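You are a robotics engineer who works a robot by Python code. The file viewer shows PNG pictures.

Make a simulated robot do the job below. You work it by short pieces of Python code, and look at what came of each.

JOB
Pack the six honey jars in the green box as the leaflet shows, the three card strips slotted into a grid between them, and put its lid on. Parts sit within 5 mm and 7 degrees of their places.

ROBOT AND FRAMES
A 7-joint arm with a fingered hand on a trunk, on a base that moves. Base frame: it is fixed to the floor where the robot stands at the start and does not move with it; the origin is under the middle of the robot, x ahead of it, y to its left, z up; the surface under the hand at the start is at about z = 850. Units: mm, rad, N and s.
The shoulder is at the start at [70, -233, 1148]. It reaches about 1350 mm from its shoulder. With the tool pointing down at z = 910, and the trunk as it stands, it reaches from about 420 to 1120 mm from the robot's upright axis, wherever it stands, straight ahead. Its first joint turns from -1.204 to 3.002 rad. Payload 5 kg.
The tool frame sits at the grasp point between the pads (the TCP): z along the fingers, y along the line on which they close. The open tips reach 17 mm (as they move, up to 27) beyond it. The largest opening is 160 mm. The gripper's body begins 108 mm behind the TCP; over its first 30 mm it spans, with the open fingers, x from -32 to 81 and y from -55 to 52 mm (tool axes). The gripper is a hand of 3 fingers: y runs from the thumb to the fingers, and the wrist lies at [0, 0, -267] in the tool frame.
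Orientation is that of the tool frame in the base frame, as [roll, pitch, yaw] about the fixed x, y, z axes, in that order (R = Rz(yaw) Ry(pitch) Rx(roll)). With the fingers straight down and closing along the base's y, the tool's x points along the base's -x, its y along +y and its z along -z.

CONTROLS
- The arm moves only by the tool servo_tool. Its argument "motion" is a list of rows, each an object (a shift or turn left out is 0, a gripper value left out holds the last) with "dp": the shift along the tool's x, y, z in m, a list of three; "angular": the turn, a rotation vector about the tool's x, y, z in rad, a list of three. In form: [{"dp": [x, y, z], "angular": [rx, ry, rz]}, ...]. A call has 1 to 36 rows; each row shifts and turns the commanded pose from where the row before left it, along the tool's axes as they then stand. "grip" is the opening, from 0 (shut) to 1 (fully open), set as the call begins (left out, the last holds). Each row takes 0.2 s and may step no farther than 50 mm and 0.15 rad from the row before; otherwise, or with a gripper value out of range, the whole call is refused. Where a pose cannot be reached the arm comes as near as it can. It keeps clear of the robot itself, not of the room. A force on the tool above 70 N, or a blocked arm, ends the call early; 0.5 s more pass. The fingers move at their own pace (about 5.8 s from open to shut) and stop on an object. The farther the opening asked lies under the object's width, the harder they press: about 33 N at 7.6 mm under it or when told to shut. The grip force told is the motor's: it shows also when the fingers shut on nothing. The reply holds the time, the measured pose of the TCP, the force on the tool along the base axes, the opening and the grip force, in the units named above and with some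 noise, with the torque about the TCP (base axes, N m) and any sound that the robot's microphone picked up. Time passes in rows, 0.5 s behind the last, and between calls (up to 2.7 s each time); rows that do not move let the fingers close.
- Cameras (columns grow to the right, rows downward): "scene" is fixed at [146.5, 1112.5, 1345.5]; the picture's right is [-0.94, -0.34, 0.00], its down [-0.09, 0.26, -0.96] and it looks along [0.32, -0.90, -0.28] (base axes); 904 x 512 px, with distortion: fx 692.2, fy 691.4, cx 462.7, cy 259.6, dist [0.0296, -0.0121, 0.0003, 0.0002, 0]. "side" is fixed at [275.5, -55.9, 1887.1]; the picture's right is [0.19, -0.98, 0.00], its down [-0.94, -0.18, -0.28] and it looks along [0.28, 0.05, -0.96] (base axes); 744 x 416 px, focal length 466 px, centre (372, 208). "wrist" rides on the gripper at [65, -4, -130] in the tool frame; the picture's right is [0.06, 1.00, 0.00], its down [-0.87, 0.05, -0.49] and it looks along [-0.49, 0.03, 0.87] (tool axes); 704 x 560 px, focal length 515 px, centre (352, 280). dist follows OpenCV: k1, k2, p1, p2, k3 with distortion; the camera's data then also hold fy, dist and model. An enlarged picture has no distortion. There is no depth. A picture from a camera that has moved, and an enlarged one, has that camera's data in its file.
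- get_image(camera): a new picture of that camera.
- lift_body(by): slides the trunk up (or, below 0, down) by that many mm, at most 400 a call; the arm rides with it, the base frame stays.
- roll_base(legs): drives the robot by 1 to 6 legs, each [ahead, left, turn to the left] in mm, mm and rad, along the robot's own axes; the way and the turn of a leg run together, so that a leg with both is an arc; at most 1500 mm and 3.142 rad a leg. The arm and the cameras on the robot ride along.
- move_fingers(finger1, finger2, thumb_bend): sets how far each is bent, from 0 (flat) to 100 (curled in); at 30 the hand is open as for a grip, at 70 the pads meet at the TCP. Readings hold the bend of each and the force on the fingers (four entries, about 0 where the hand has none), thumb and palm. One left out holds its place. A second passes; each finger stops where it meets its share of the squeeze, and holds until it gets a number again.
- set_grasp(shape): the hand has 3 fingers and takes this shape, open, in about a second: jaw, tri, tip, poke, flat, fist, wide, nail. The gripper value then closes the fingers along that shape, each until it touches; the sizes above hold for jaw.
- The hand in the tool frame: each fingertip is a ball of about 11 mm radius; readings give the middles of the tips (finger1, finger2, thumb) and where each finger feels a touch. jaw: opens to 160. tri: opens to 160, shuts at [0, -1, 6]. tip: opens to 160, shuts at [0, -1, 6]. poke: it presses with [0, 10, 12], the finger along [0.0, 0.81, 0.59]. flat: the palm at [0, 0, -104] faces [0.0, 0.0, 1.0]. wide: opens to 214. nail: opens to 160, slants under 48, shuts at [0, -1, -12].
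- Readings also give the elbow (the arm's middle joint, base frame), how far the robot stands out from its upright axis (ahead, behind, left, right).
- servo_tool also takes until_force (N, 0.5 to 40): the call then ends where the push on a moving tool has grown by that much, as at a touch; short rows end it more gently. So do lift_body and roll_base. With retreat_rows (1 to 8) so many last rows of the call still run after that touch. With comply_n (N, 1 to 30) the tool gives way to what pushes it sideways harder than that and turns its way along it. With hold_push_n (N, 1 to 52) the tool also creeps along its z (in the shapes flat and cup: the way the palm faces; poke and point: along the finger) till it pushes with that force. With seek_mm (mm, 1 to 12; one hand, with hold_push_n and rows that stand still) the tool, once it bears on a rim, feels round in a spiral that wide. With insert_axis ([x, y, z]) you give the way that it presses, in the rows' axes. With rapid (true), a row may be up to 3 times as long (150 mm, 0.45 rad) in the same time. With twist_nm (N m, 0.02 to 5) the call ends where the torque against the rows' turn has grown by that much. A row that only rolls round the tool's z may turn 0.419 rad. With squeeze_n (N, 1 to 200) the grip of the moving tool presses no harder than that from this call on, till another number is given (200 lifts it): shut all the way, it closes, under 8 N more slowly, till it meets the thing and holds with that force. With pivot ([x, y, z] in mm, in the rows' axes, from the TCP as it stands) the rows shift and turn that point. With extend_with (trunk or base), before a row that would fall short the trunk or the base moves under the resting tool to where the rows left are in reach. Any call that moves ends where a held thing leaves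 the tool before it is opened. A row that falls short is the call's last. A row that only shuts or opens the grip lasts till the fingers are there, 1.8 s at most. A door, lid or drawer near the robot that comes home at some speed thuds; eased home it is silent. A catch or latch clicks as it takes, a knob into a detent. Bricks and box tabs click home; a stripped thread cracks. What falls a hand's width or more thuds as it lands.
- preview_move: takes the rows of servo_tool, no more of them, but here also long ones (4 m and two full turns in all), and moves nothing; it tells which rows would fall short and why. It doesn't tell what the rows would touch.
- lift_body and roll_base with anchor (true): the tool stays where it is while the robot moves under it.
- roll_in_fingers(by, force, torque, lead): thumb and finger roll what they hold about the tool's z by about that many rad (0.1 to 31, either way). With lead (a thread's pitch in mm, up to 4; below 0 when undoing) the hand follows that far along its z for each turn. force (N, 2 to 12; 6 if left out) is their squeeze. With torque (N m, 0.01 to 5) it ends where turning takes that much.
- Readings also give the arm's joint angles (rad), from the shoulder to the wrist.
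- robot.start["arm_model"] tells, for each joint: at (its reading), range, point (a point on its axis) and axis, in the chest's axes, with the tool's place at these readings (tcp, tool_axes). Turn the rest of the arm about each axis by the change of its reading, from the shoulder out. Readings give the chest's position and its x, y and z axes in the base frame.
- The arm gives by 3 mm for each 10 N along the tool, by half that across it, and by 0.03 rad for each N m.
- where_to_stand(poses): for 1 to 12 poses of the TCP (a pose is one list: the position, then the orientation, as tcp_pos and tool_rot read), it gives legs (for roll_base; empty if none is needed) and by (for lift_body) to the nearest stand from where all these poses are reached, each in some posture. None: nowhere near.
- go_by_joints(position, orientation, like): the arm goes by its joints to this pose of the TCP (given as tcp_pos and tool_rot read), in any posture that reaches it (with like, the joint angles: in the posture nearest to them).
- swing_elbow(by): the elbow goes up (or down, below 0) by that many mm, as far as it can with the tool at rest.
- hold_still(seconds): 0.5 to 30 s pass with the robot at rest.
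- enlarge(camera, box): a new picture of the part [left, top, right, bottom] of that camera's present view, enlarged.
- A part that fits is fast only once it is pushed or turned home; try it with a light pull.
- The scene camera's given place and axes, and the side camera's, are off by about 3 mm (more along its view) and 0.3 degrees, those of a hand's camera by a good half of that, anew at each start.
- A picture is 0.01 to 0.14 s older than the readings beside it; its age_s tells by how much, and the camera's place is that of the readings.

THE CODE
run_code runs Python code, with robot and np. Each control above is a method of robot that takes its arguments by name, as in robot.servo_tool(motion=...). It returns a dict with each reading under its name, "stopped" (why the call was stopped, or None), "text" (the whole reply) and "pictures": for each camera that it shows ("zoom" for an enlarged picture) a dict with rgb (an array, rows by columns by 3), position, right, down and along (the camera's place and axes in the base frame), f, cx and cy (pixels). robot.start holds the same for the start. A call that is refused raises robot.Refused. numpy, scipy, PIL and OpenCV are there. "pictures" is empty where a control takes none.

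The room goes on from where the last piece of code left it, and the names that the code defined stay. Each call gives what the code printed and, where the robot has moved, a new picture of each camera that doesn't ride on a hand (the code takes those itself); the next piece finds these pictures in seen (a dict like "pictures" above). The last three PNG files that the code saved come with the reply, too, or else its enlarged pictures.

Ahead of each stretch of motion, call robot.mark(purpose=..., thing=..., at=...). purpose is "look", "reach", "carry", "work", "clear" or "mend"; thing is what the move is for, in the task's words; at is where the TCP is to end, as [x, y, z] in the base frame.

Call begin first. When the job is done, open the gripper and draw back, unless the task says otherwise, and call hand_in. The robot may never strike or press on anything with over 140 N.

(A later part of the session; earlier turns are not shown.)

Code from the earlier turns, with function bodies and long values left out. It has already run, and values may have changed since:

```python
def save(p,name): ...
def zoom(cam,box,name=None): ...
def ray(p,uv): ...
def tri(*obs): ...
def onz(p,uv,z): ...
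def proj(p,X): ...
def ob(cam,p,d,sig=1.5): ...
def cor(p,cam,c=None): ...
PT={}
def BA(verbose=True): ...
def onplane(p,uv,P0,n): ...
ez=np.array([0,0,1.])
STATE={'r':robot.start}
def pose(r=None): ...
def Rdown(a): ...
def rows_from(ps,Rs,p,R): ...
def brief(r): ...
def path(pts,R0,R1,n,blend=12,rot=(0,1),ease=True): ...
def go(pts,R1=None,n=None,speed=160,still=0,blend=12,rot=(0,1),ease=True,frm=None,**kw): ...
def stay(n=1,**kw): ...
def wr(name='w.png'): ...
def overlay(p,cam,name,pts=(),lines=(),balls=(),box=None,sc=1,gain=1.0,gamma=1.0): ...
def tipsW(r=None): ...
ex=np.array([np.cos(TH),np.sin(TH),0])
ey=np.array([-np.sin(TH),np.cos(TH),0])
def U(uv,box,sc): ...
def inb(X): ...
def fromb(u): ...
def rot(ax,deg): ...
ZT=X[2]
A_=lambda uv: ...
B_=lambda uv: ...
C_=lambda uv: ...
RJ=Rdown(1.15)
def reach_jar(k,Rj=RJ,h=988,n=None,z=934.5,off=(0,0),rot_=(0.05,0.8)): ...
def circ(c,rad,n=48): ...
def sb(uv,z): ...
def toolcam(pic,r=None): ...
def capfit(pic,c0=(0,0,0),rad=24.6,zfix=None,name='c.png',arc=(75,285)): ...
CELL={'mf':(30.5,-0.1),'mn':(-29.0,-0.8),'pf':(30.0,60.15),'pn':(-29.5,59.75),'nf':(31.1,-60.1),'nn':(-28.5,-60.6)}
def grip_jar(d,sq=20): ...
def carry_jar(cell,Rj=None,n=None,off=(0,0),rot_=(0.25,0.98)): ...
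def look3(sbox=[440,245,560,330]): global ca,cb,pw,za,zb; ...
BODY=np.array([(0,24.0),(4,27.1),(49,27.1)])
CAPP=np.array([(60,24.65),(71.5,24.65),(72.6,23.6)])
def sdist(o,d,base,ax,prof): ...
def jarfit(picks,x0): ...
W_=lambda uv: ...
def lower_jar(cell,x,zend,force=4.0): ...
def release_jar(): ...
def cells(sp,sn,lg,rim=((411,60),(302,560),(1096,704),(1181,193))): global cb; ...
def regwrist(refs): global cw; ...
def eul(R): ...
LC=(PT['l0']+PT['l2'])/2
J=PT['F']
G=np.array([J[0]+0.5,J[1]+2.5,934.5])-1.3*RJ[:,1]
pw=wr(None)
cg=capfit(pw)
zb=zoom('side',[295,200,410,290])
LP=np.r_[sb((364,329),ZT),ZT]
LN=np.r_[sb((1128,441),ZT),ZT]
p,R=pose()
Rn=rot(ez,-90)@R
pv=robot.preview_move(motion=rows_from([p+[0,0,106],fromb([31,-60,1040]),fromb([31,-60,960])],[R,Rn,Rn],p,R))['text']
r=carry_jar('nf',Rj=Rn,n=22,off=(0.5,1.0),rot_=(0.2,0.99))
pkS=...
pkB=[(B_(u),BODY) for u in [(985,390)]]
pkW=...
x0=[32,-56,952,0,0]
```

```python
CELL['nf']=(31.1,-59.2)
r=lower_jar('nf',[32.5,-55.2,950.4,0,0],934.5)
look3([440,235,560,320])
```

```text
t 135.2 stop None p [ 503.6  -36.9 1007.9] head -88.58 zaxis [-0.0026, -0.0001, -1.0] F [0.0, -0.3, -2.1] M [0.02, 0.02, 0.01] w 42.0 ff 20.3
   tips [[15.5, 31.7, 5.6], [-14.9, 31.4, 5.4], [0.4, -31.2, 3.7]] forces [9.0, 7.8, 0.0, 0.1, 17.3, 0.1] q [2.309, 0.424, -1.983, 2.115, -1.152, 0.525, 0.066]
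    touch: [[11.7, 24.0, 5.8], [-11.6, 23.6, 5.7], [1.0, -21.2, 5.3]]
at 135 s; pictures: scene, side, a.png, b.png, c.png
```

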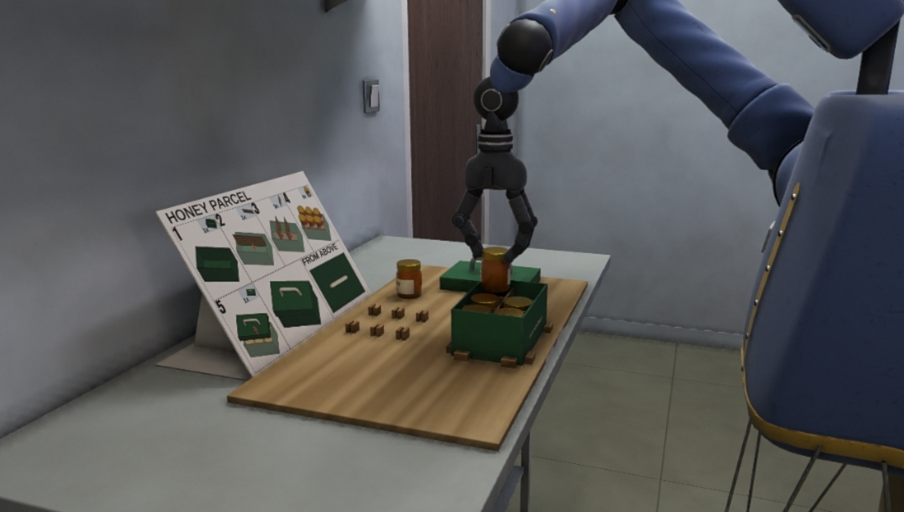

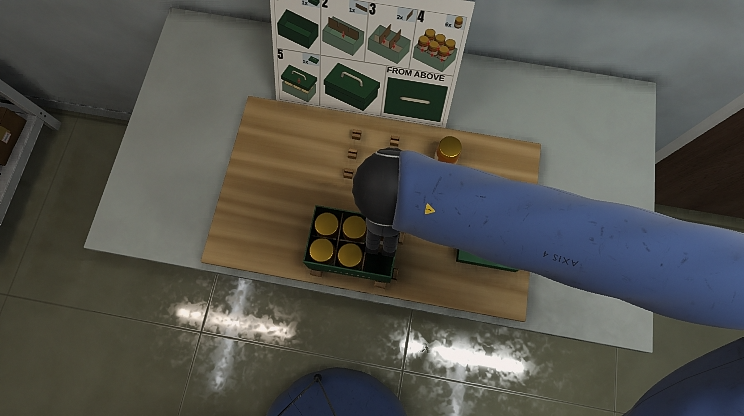

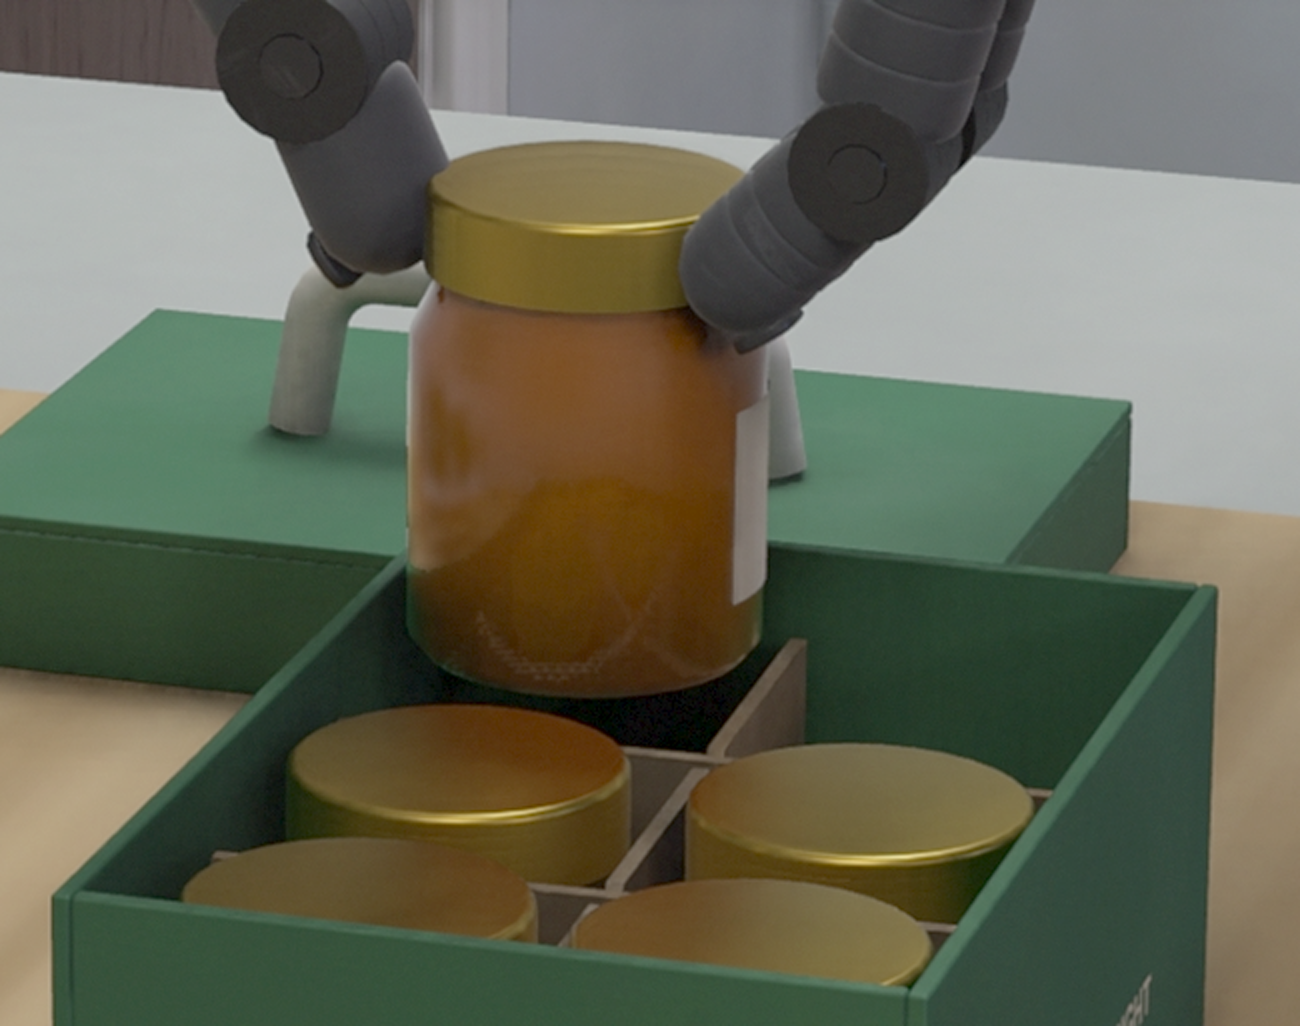

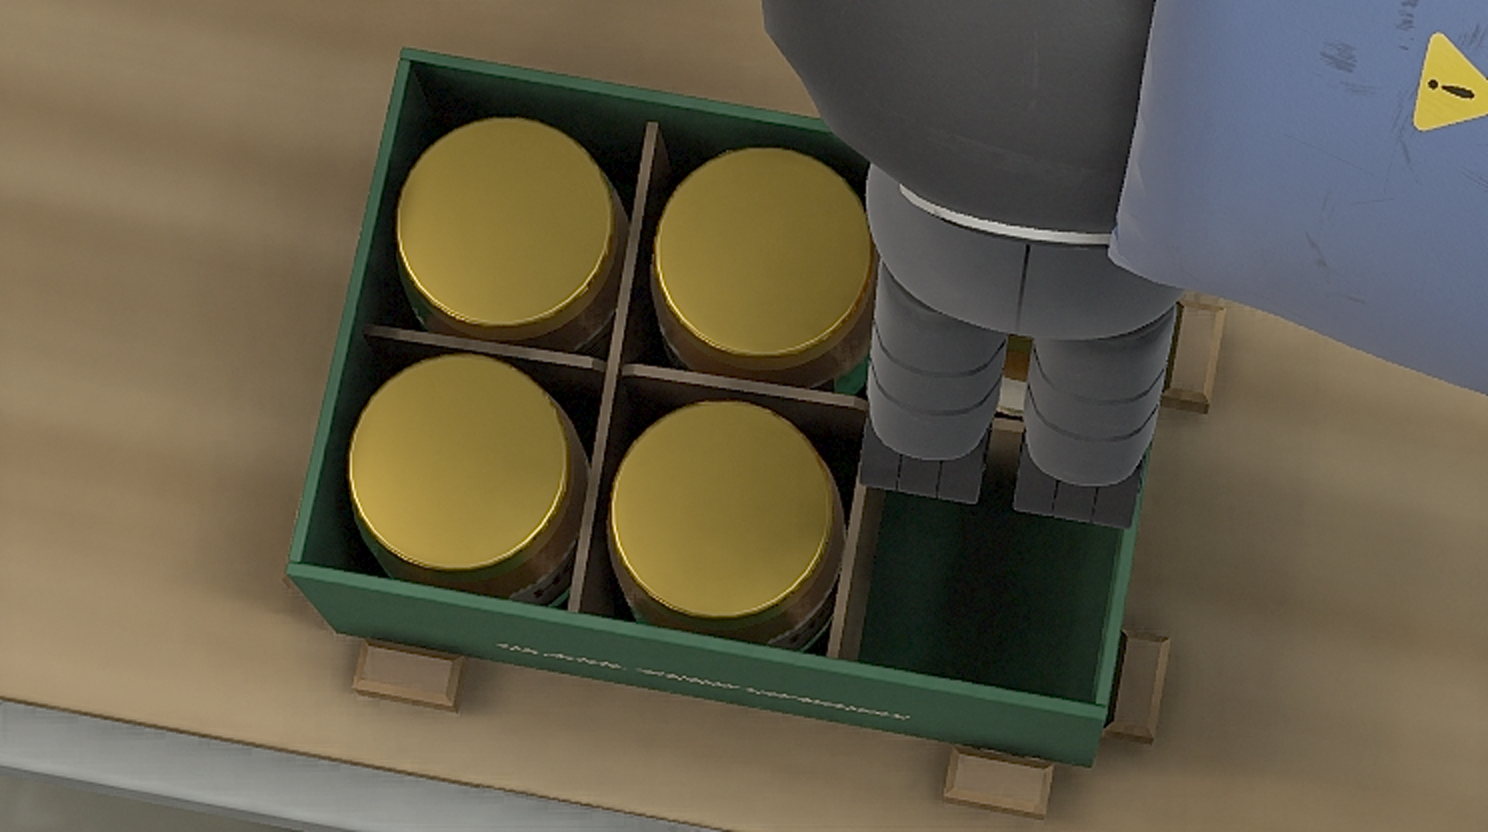

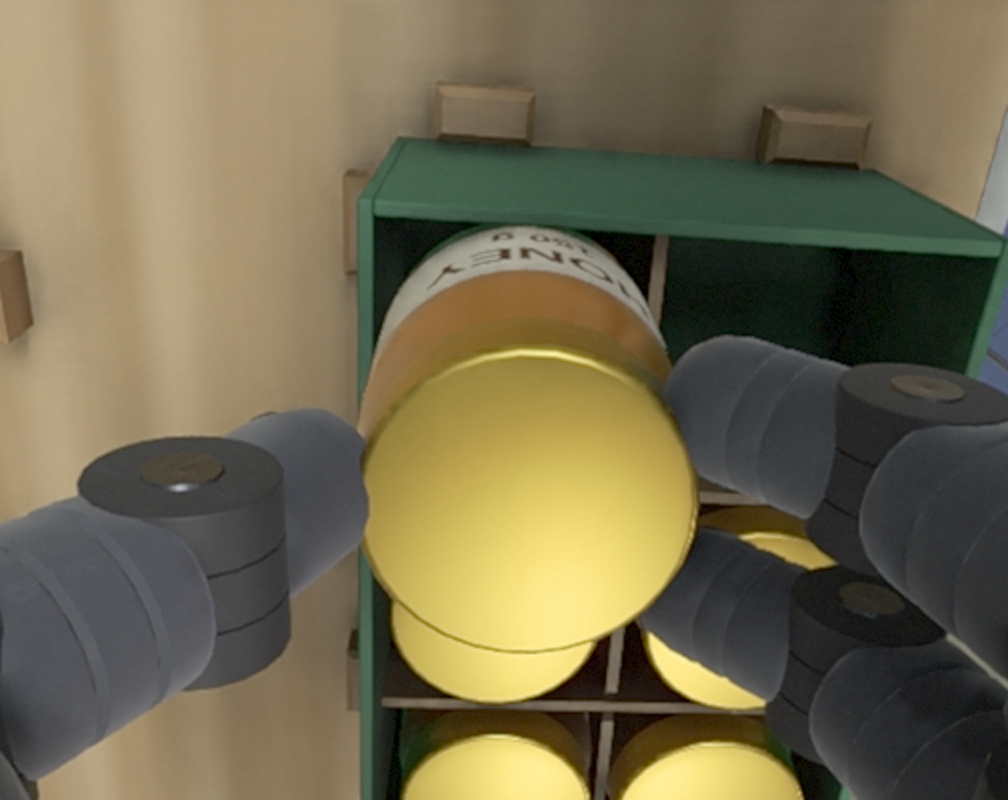

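```python
regwrist([((374,215),(58.99,-88.31,945.7)),((998,256),(-57.75,-88.54,945.7)),((382,702),np.r_[sb((653,123),ZT),ZT])])
pkS=[(A_(u),BODY) for u in [(408,365),(407,620),(769,375),(762,625),(585,698)]]+[(A_(u),CAPP) for u in [(425,250),(590,141)]]
pkB=[(B_(u),BODY) for u in [(1010,417)]]
pkW=[(W_(u),BODY) for u in [(515,219),(440,246),(403,288),(374,362),(590,242),(630,283),(662,345)]]+[(W_(u),CAPP) for u in [(530,654),(698,495),(400,597),(640,612)]]
x=jarfit(pkS+pkW+pkB,[31,-59,934.5,0,0])
d=np.array([31.4,-59.6])-x[:2];assert np.abs(d).max()<2.5
p,R=pose();P1=p+d[0]*ex+d[1]*ey+[0,0,-2];P2=P1+[0,0,-(x[2]-2-888.0)]
ps=[P1]+[P1+(P2-P1)*k/10 for k in range(1,11)]
r=robot.servo_tool(motion=rows_from(ps,[R]*11,p,R),until_force=4);STATE['r']=r;brief(r)
pw=wr(None);overlay(pw,'wrist','c.png',gamma=0.6)
za=zoom('scene',[440,250,560,335]);overlay(za,'scene','a.png',gamma=0.6)
```

```text
wrist shift [-1.41 -2.32  0.73] res [-0.2  0.1  0.4  0.6 -0.2 -0.9]
jar base [ 30.69 -60.91 935.8 ] top minus base [-0.57  0.89] res [ 0.2  0.  -0.1 -0.3  0.3  0.3  0.3  0.4 -0.2 -0.6  0.1 -0.1 -0.3  0.3  0.   0.2 -1.  -0.3  0.7]
t 137.8 stop None p [505.7 -33.6 959.4] head -88.69 zaxis [-0.0036, -0.0001, -1.0] F [-0.2, -0.1, -1.0] M [-0.02, 0.01, -0.01] w 42.0 ff 19.8
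   tips [[15.5, 31.7, 5.6], [-14.9, 31.4, 5.4], [0.4, -31.2, 3.7]] forces [9.1, 8.1, 0.0, 0.1, 17.7, 0.0] q [2.248, 0.412, -2.011, 2.131, -1.122, 0.443, 0.087]
    touch: [[12.2, 23.6, 6.7], [-10.7, 23.8, 6.0], [0.3, -22.4, 5.3]]
at 138 s; pictures: scene, side, c.png, a.png
```

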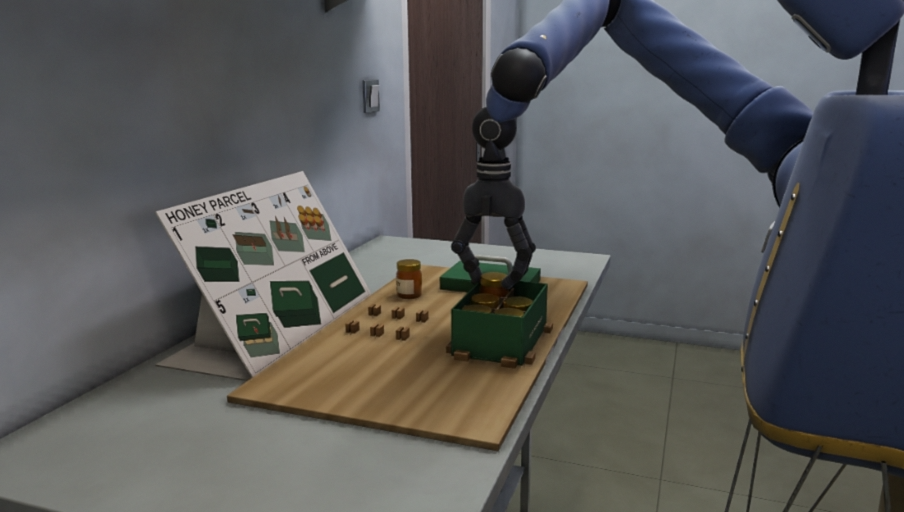

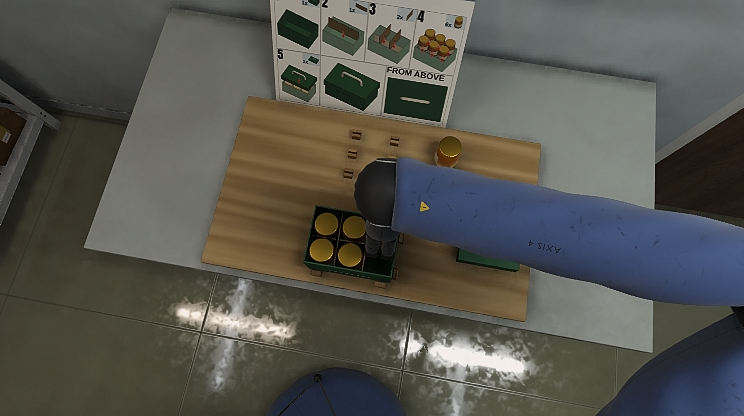

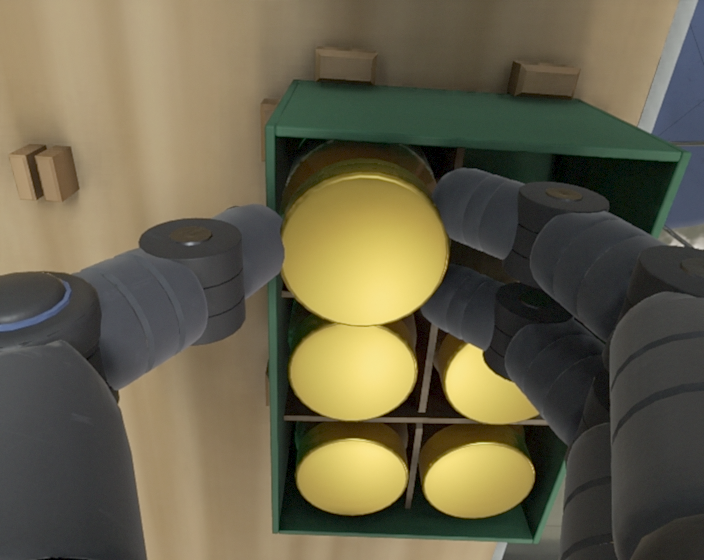

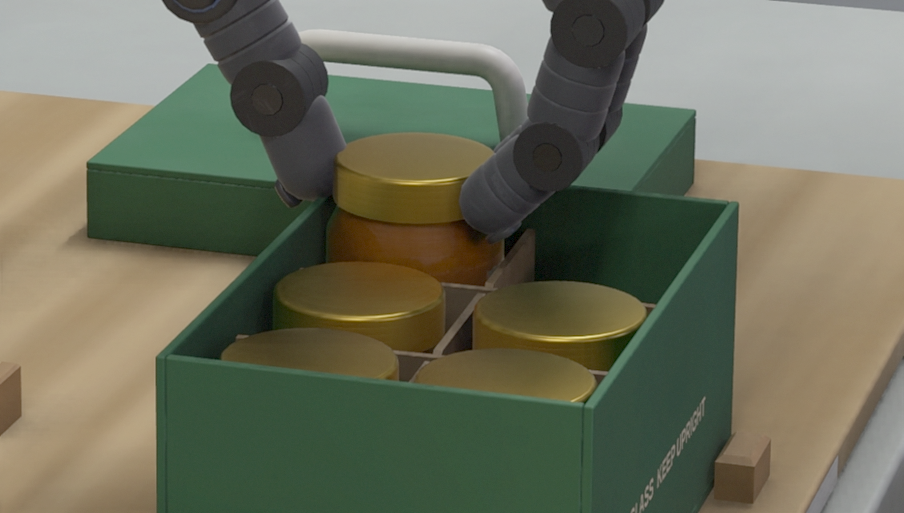

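```python
r=release_jar()
za=zoom('scene',[440,250,560,335]);overlay(za,'scene','a.png',gamma=0.6)
RE=Rdown(-133.85);RN=Rdown(-178.85)
p,R=pose();J=PT['E']
pv=robot.preview_move(motion=rows_from([p+[0,0,30],J+[0,0,55],J,J+[0,0,106],fromb([-28,-60,1040]),fromb([-28,-60,960]),LC+[0,0,100],LC+[0,0,35]],[R,RE,RE,RE,RN,RN,RN,RN],p,R))['text'];print(pv);assert 'every row' in pv
r=reach_jar('E',Rj=RE,n=15,off=(0,1.5),h=992)
pw=wr(None);cg=capfit(pw)
zb=zoom('side',[295,200,410,290]);overlay(zb,'side','b.png',gamma=0.6,sc=2)
```

```text
t 139.0 stop None p [505.4 -34.  959.4] head -88.69 zaxis [-0.0016, -0.0, -1.0] F [-0.2, -0.1, 0.4] M [0.01, 0.03, 0.04] w 54.6 ff 0.1
   tips [[15.1, 37.1, 6.5], [-14.9, 36.6, 5.7], [0.4, -39.0, 5.2]] forces [0.0, 0.1, 0.1, 0.0, 0.1, 0.1] q [2.248, 0.414, -2.011, 2.133, -1.122, 0.442, 0.087]
every row is in reach
fingertips at the last pose, as now bent (base frame): [[567.0, -231.0, 919.0], [597.0, -230.0, 919.0], [583.0, -306.0, 920.0]]
t 142.3 stop None p [ 723.9 -142.2  934.7] head -133.79 zaxis [0.0047, -0.0017, -1.0] F [0.1, 0.2, 0.3] M [-0.02, 0.0, 0.0] w 62.4 ff 0.0
   tips [[14.5, 40.6, 6.0], [-15.2, 40.6, 6.1], [0.6, -43.2, 3.4]] forces [0.1, 0.1, 0.0, 0.0, 0.0, 0.0] q [2.131, 0.436, -2.154, 1.651, -1.206, 0.466, 0.347]
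cap in tool [ 0.04 -1.3   0.61] med res 0.07
at 142 s; pictures: scene, side, a.png, c.png, b.png
```

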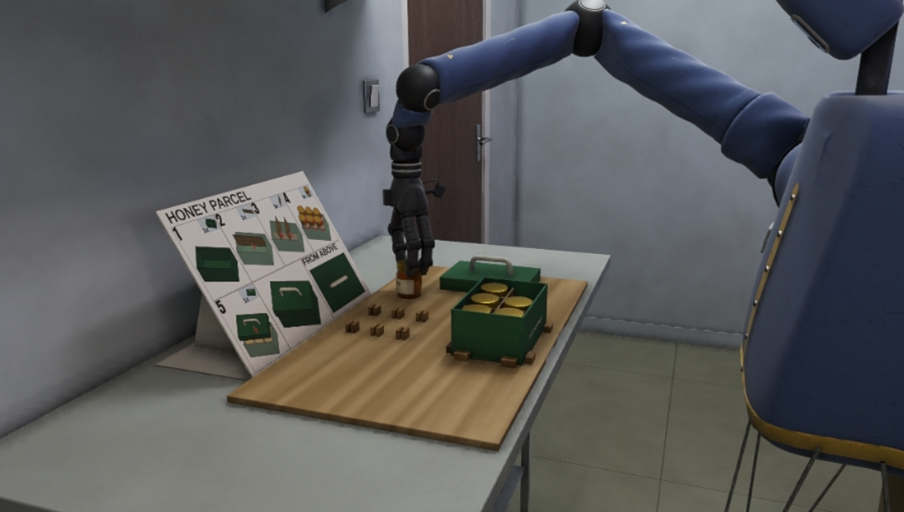

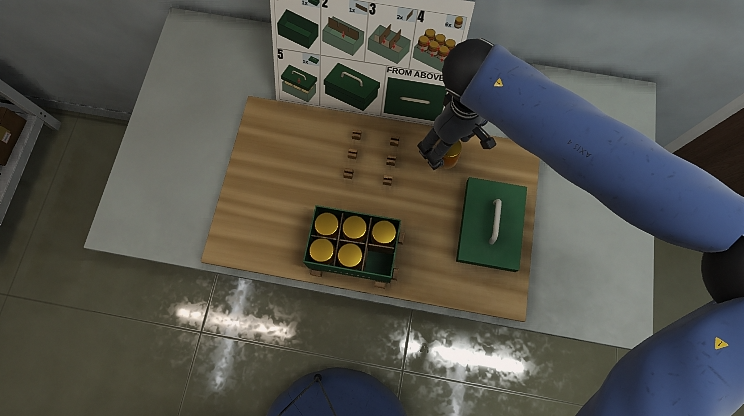

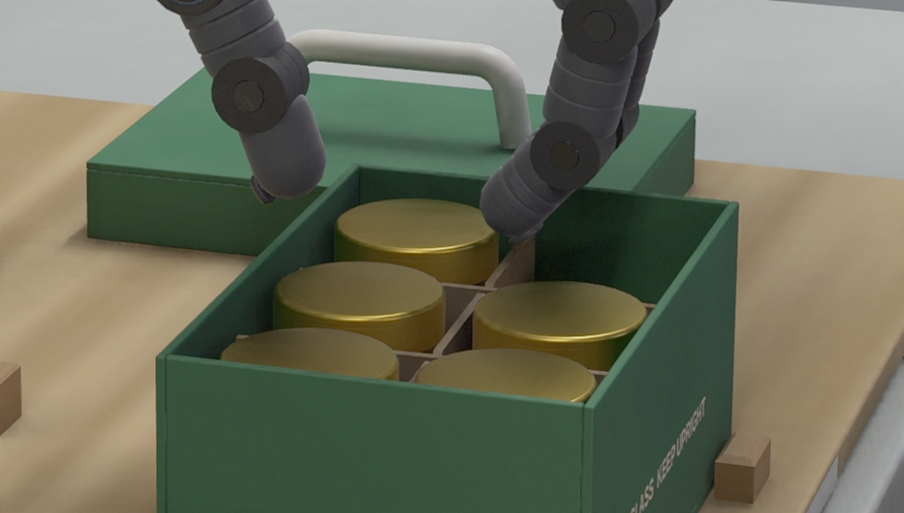

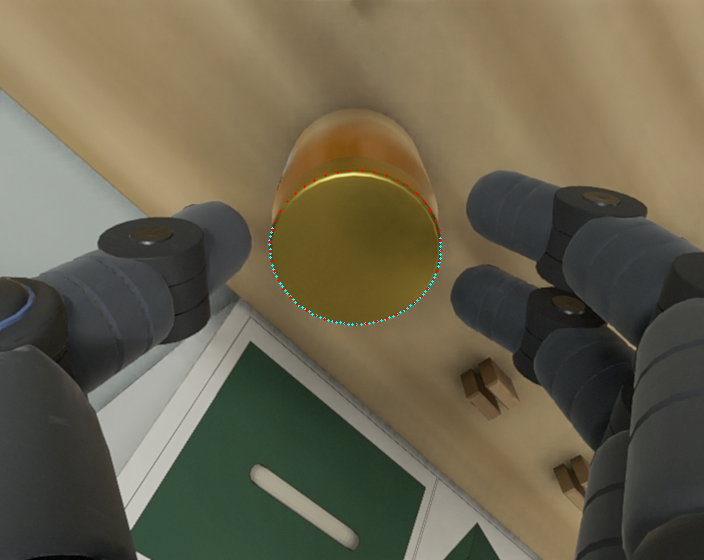

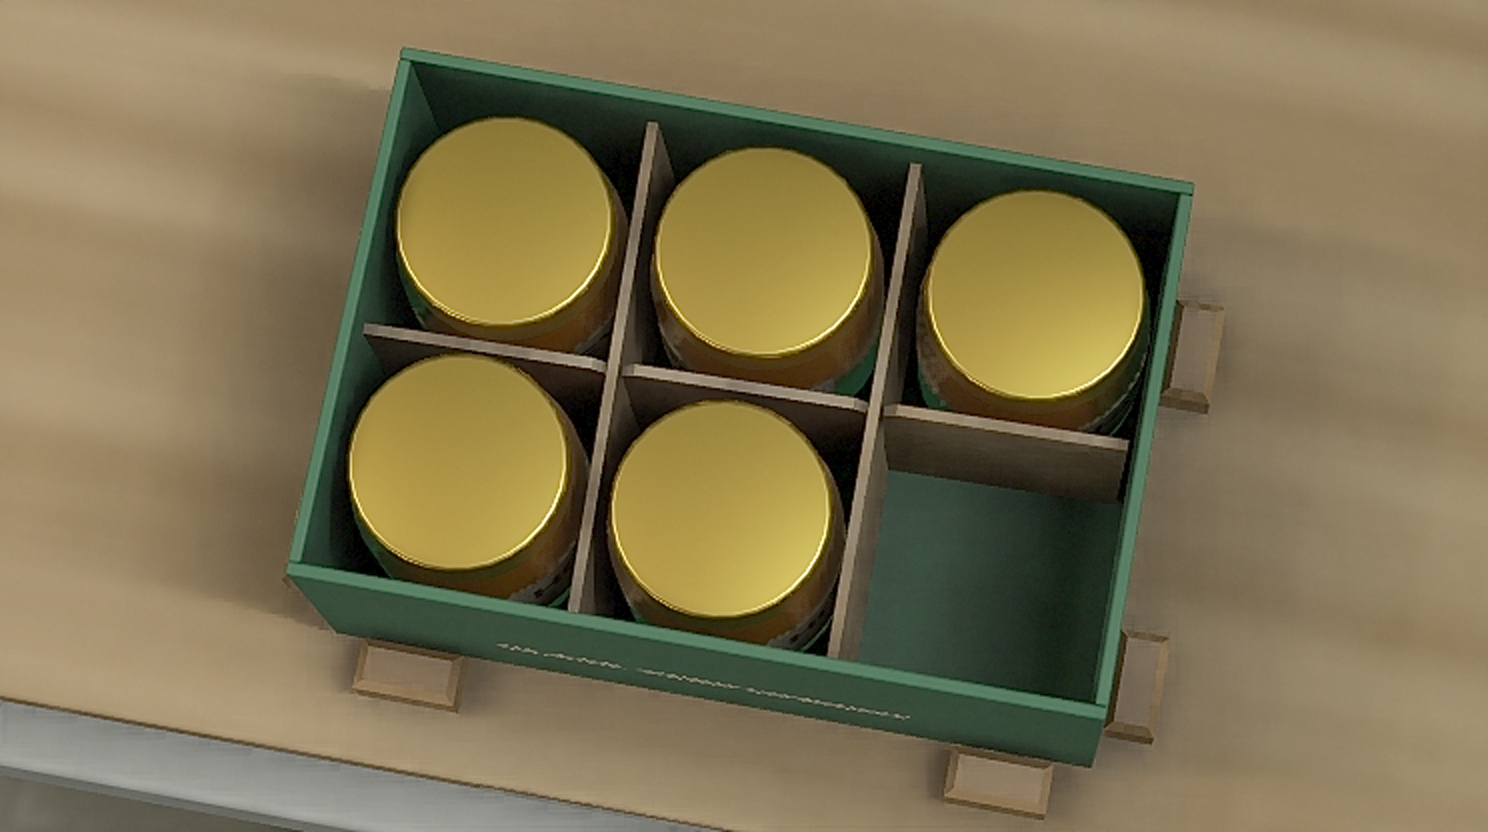

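```python
zLs=zoom('side',[445,172,540,276]);zLc=zoom('scene',[430,240,550,310])
CELL['nn']=(-28.5,-60.1);LN=np.r_[sb((1128,444),ZT),ZT]
r=grip_jar(cg-[-0.5,0.9,0.0])
assert min(r['finger forces'][0],r['finger forces'][1],r['finger forces'][4])>3
p,R=pose();Rn=rot(ez,-45)@R
r=carry_jar('nn',Rj=Rn,off=(0.5,1.0),rot_=(0.2,0.99))
look3([460,240,580,325])
```

```text
t 143.4 stop None p [ 723.7 -145.5  934.3] head -133.79 zaxis [0.0047, -0.0017, -1.0] F [0.8, -0.2, -0.3] M [0.01, 0.02, 0.0] w 42.8 ff 20.0
   tips [[14.6, 31.2, 5.2], [-14.9, 30.3, 6.5], [0.0, -31.0, 3.7]] forces [7.9, 7.2, 0.0, 0.1, 16.5, 0.1] q [2.131, 0.438, -2.154, 1.649, -1.208, 0.466, 0.344]
    touch: [[12.0, 24.2, 6.3], [-11.6, 23.2, 6.0], [0.5, -22.4, 3.7]]
t 147.9 stop None p [ 443.3  -33.8 1024.6] head -178.82 zaxis [-0.0009, -0.0046, -1.0] F [-1.1, -0.1, -2.3] M [-0.02, -0.04, -0.04] w 42.2 ff 20.1
   tips [[14.6, 31.2, 5.2], [-14.9, 30.3, 6.5], [0.0, -31.0, 3.7]] forces [8.9, 8.1, 0.1, 0.0, 17.4, 0.0] q [2.339, 0.447, -1.902, 2.229, -1.164, 0.552, 1.758]
    touch: [[11.7, 24.2, 6.1], [-11.0, 24.3, 6.0], [-0.2, -22.4, 5.1]]
at 148 s; pictures: scene, side, a.png, b.png, c.png
```

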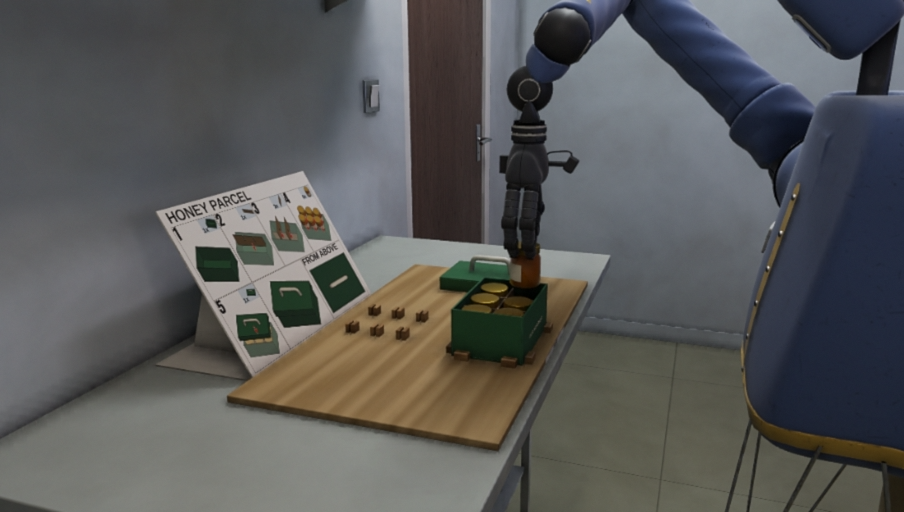

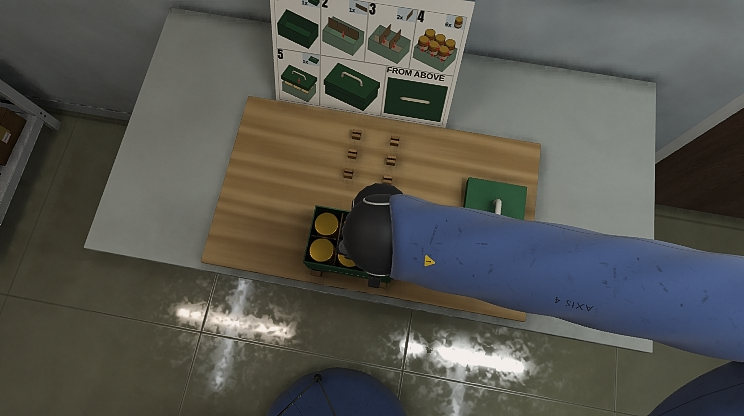

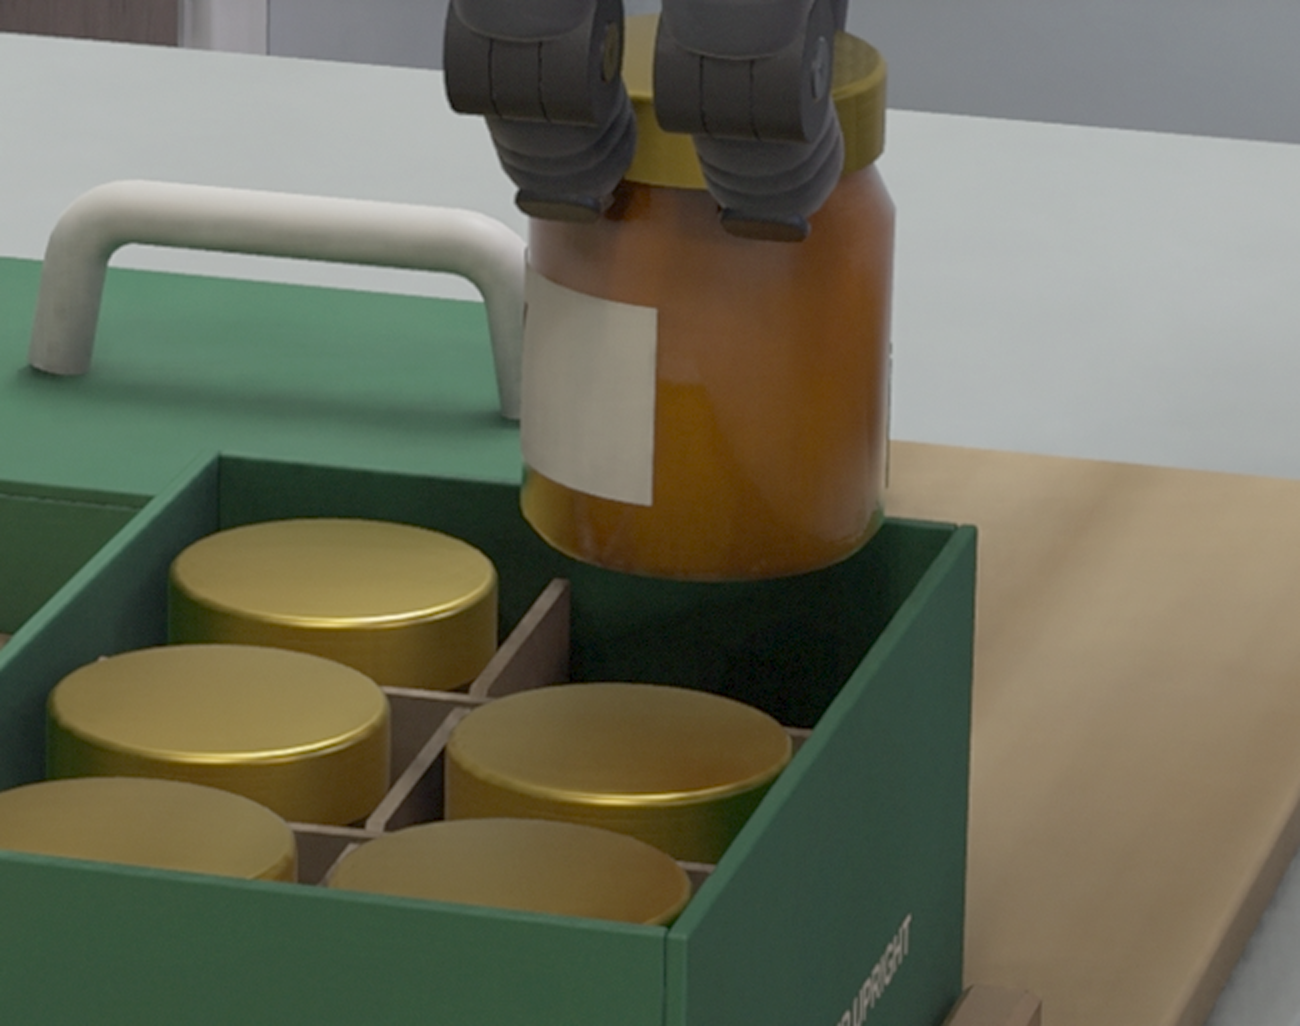

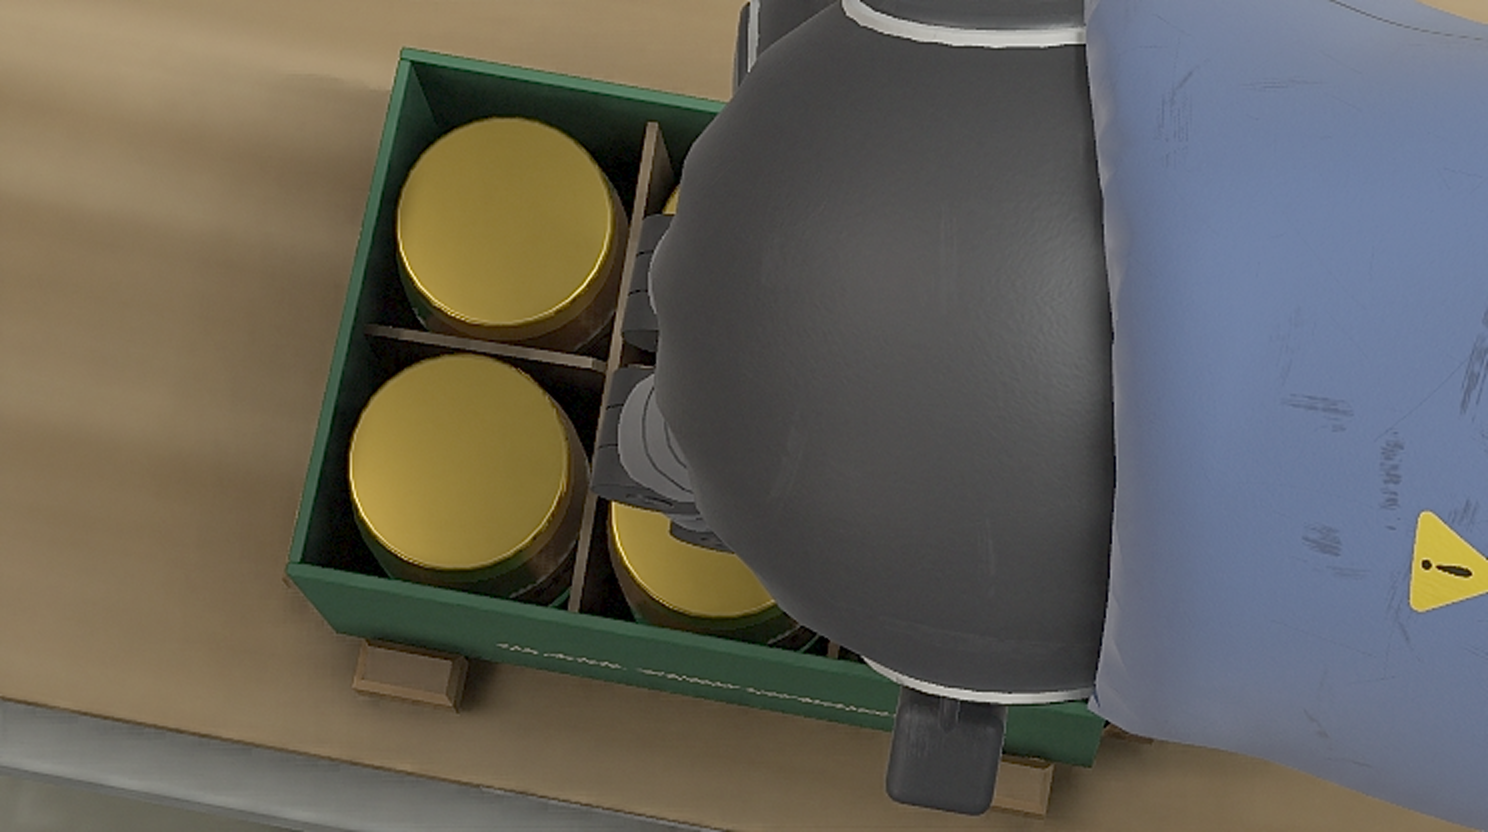

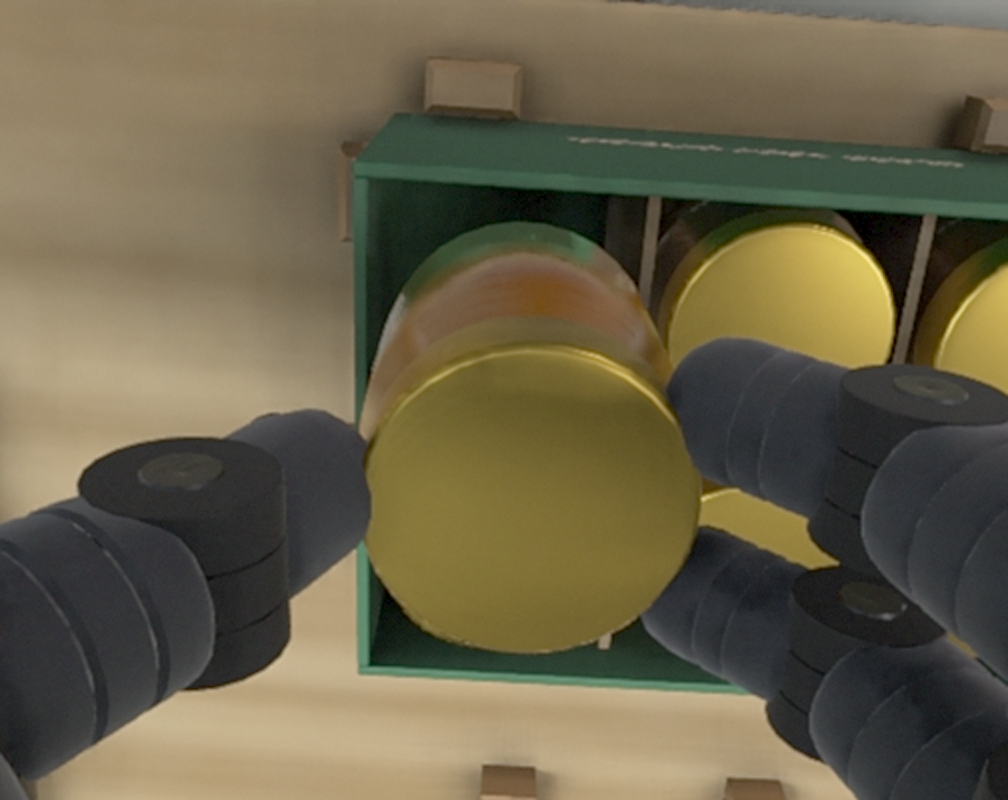

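```python
regwrist([((368,178),(-57.75,-88.54,945.7)),((370,666),(58.99,-88.31,945.7)),((604,648),np.r_[sb((916,165),ZT),ZT])])
pkS=[(A_(u),BODY) for u in [(528,235),(521,495),(896,225),(885,510),(705,583)]]+[(A_(u),CAPP) for u in [(886,110),(640,17)]]
pkW=[(W_(u),BODY) for u in [(520,221),(440,248),(404,289),(375,362),(590,242),(630,280),(662,340)]]+[(W_(u),CAPP) for u in [(530,654),(702,495),(403,597),(642,614)]]
x=jarfit(pkS+pkW,[-28.5,-58,951,0,0]);print(inb(pose()[0]))
assert np.abs(x[:2]-CELL['nn']).max()<5 and abs(x[2]-951)<3
r=lower_jar('nn',[x[0]+0.3,x[1]+0.3,x[2],0,0],888.0)
pw=wr(None);overlay(pw,'wrist','c.png',gamma=0.6)
za=zoom('scene',[440,250,560,335]);overlay(za,'scene','a.png',gamma=0.6)
```

```text
wrist shift [ 0.05 -0.89  0.38] res [ 0.   0.4 -0.3  0.1  0.3 -0.8]
jar base [-26.05 -56.97 952.14] top minus base [-0.49  1.73] res [-0.1  0.2 -0.2 -0.5  0.5  0.2  0.3  0.6  0.3 -0.1  0.6  0.2  0.1  0.1  0.6 -0.3 -0.1  0. ]
[ -28.42  -56.53 1024.6 ]
t 151.5 stop None p [441.  -37.4 962. ] head -178.82 zaxis [-0.0009, -0.0046, -1.0] F [0.8, 1.0, -1.9] M [0.01, 0.0, 0.03] w 41.1 ff 19.6
   tips [[14.6, 31.2, 5.2], [-14.9, 30.3, 6.5], [0.0, -31.0, 3.7]] forces [8.9, 7.8, 0.1, 0.1, 17.2, 0.0] q [2.253, 0.438, -1.941, 2.269, -1.134, 0.429, 1.789]
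    touch: [[11.8, 23.8, 6.0], [-12.3, 24.3, 7.1], [-0.1, -22.9, 5.1]]
at 152 s; pictures: scene, side, c.png, a.png
```

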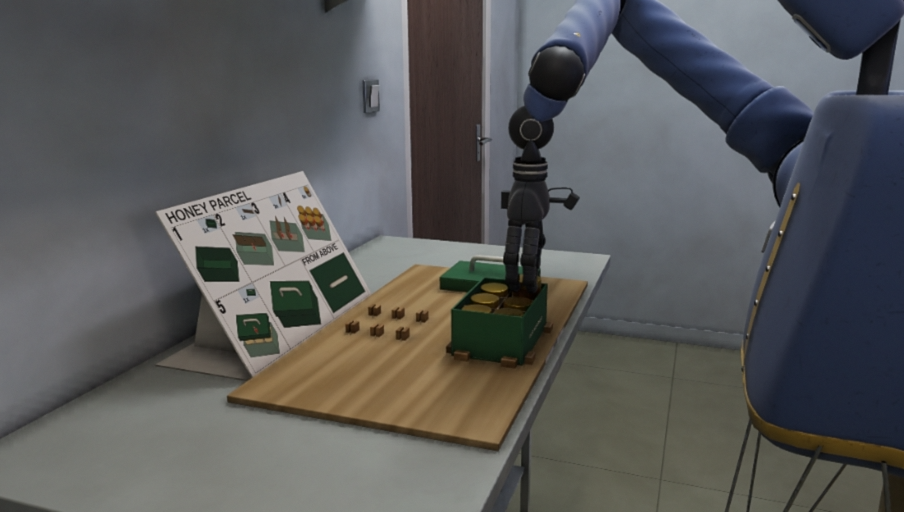

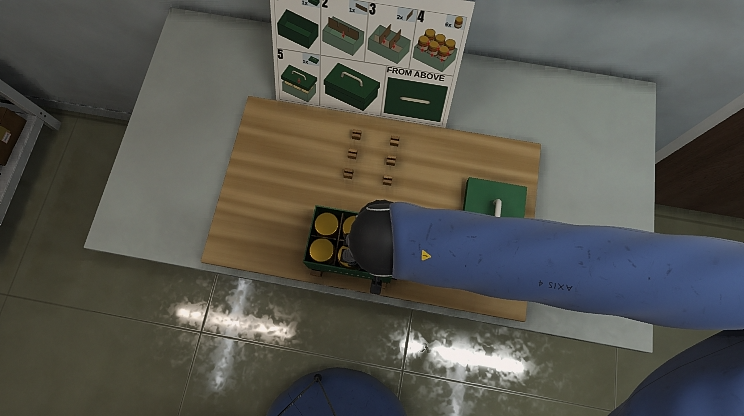

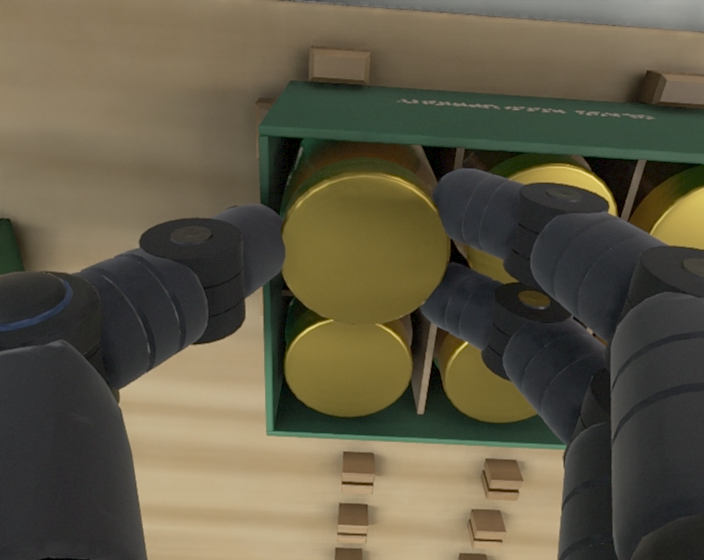

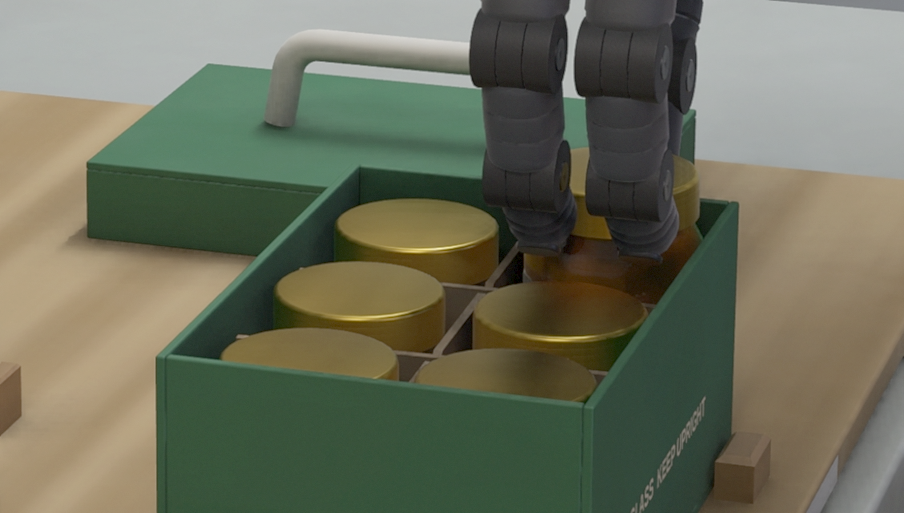

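```python
r=release_jar()
pw=wr(None);overlay(pw,'wrist','c.png',gamma=0.6)
overlay(zLs,'side','b.png',gamma=0.6,sc=2,box=[170,0,570,416])
overlay(zLc,'scene','a.png',gamma=0.6,sc=1.5)
```

```text
t 152.7 stop None p [441.  -37.8 961.8] head -178.82 zaxis [-0.0009, -0.0026, -1.0] F [-0.2, 0.1, -0.4] M [-0.03, 0.0, 0.01] w 54.3 ff 0.1
   tips [[15.2, 36.7, 5.3], [-14.8, 36.4, 7.1], [-0.4, -38.6, 4.2]] forces [0.1, 0.1, 0.1, 0.1, 0.1, 0.1] q [2.253, 0.438, -1.941, 2.269, -1.134, 0.428, 1.787]
at 153 s; pictures: scene, side, c.png, b.png, a.png
```

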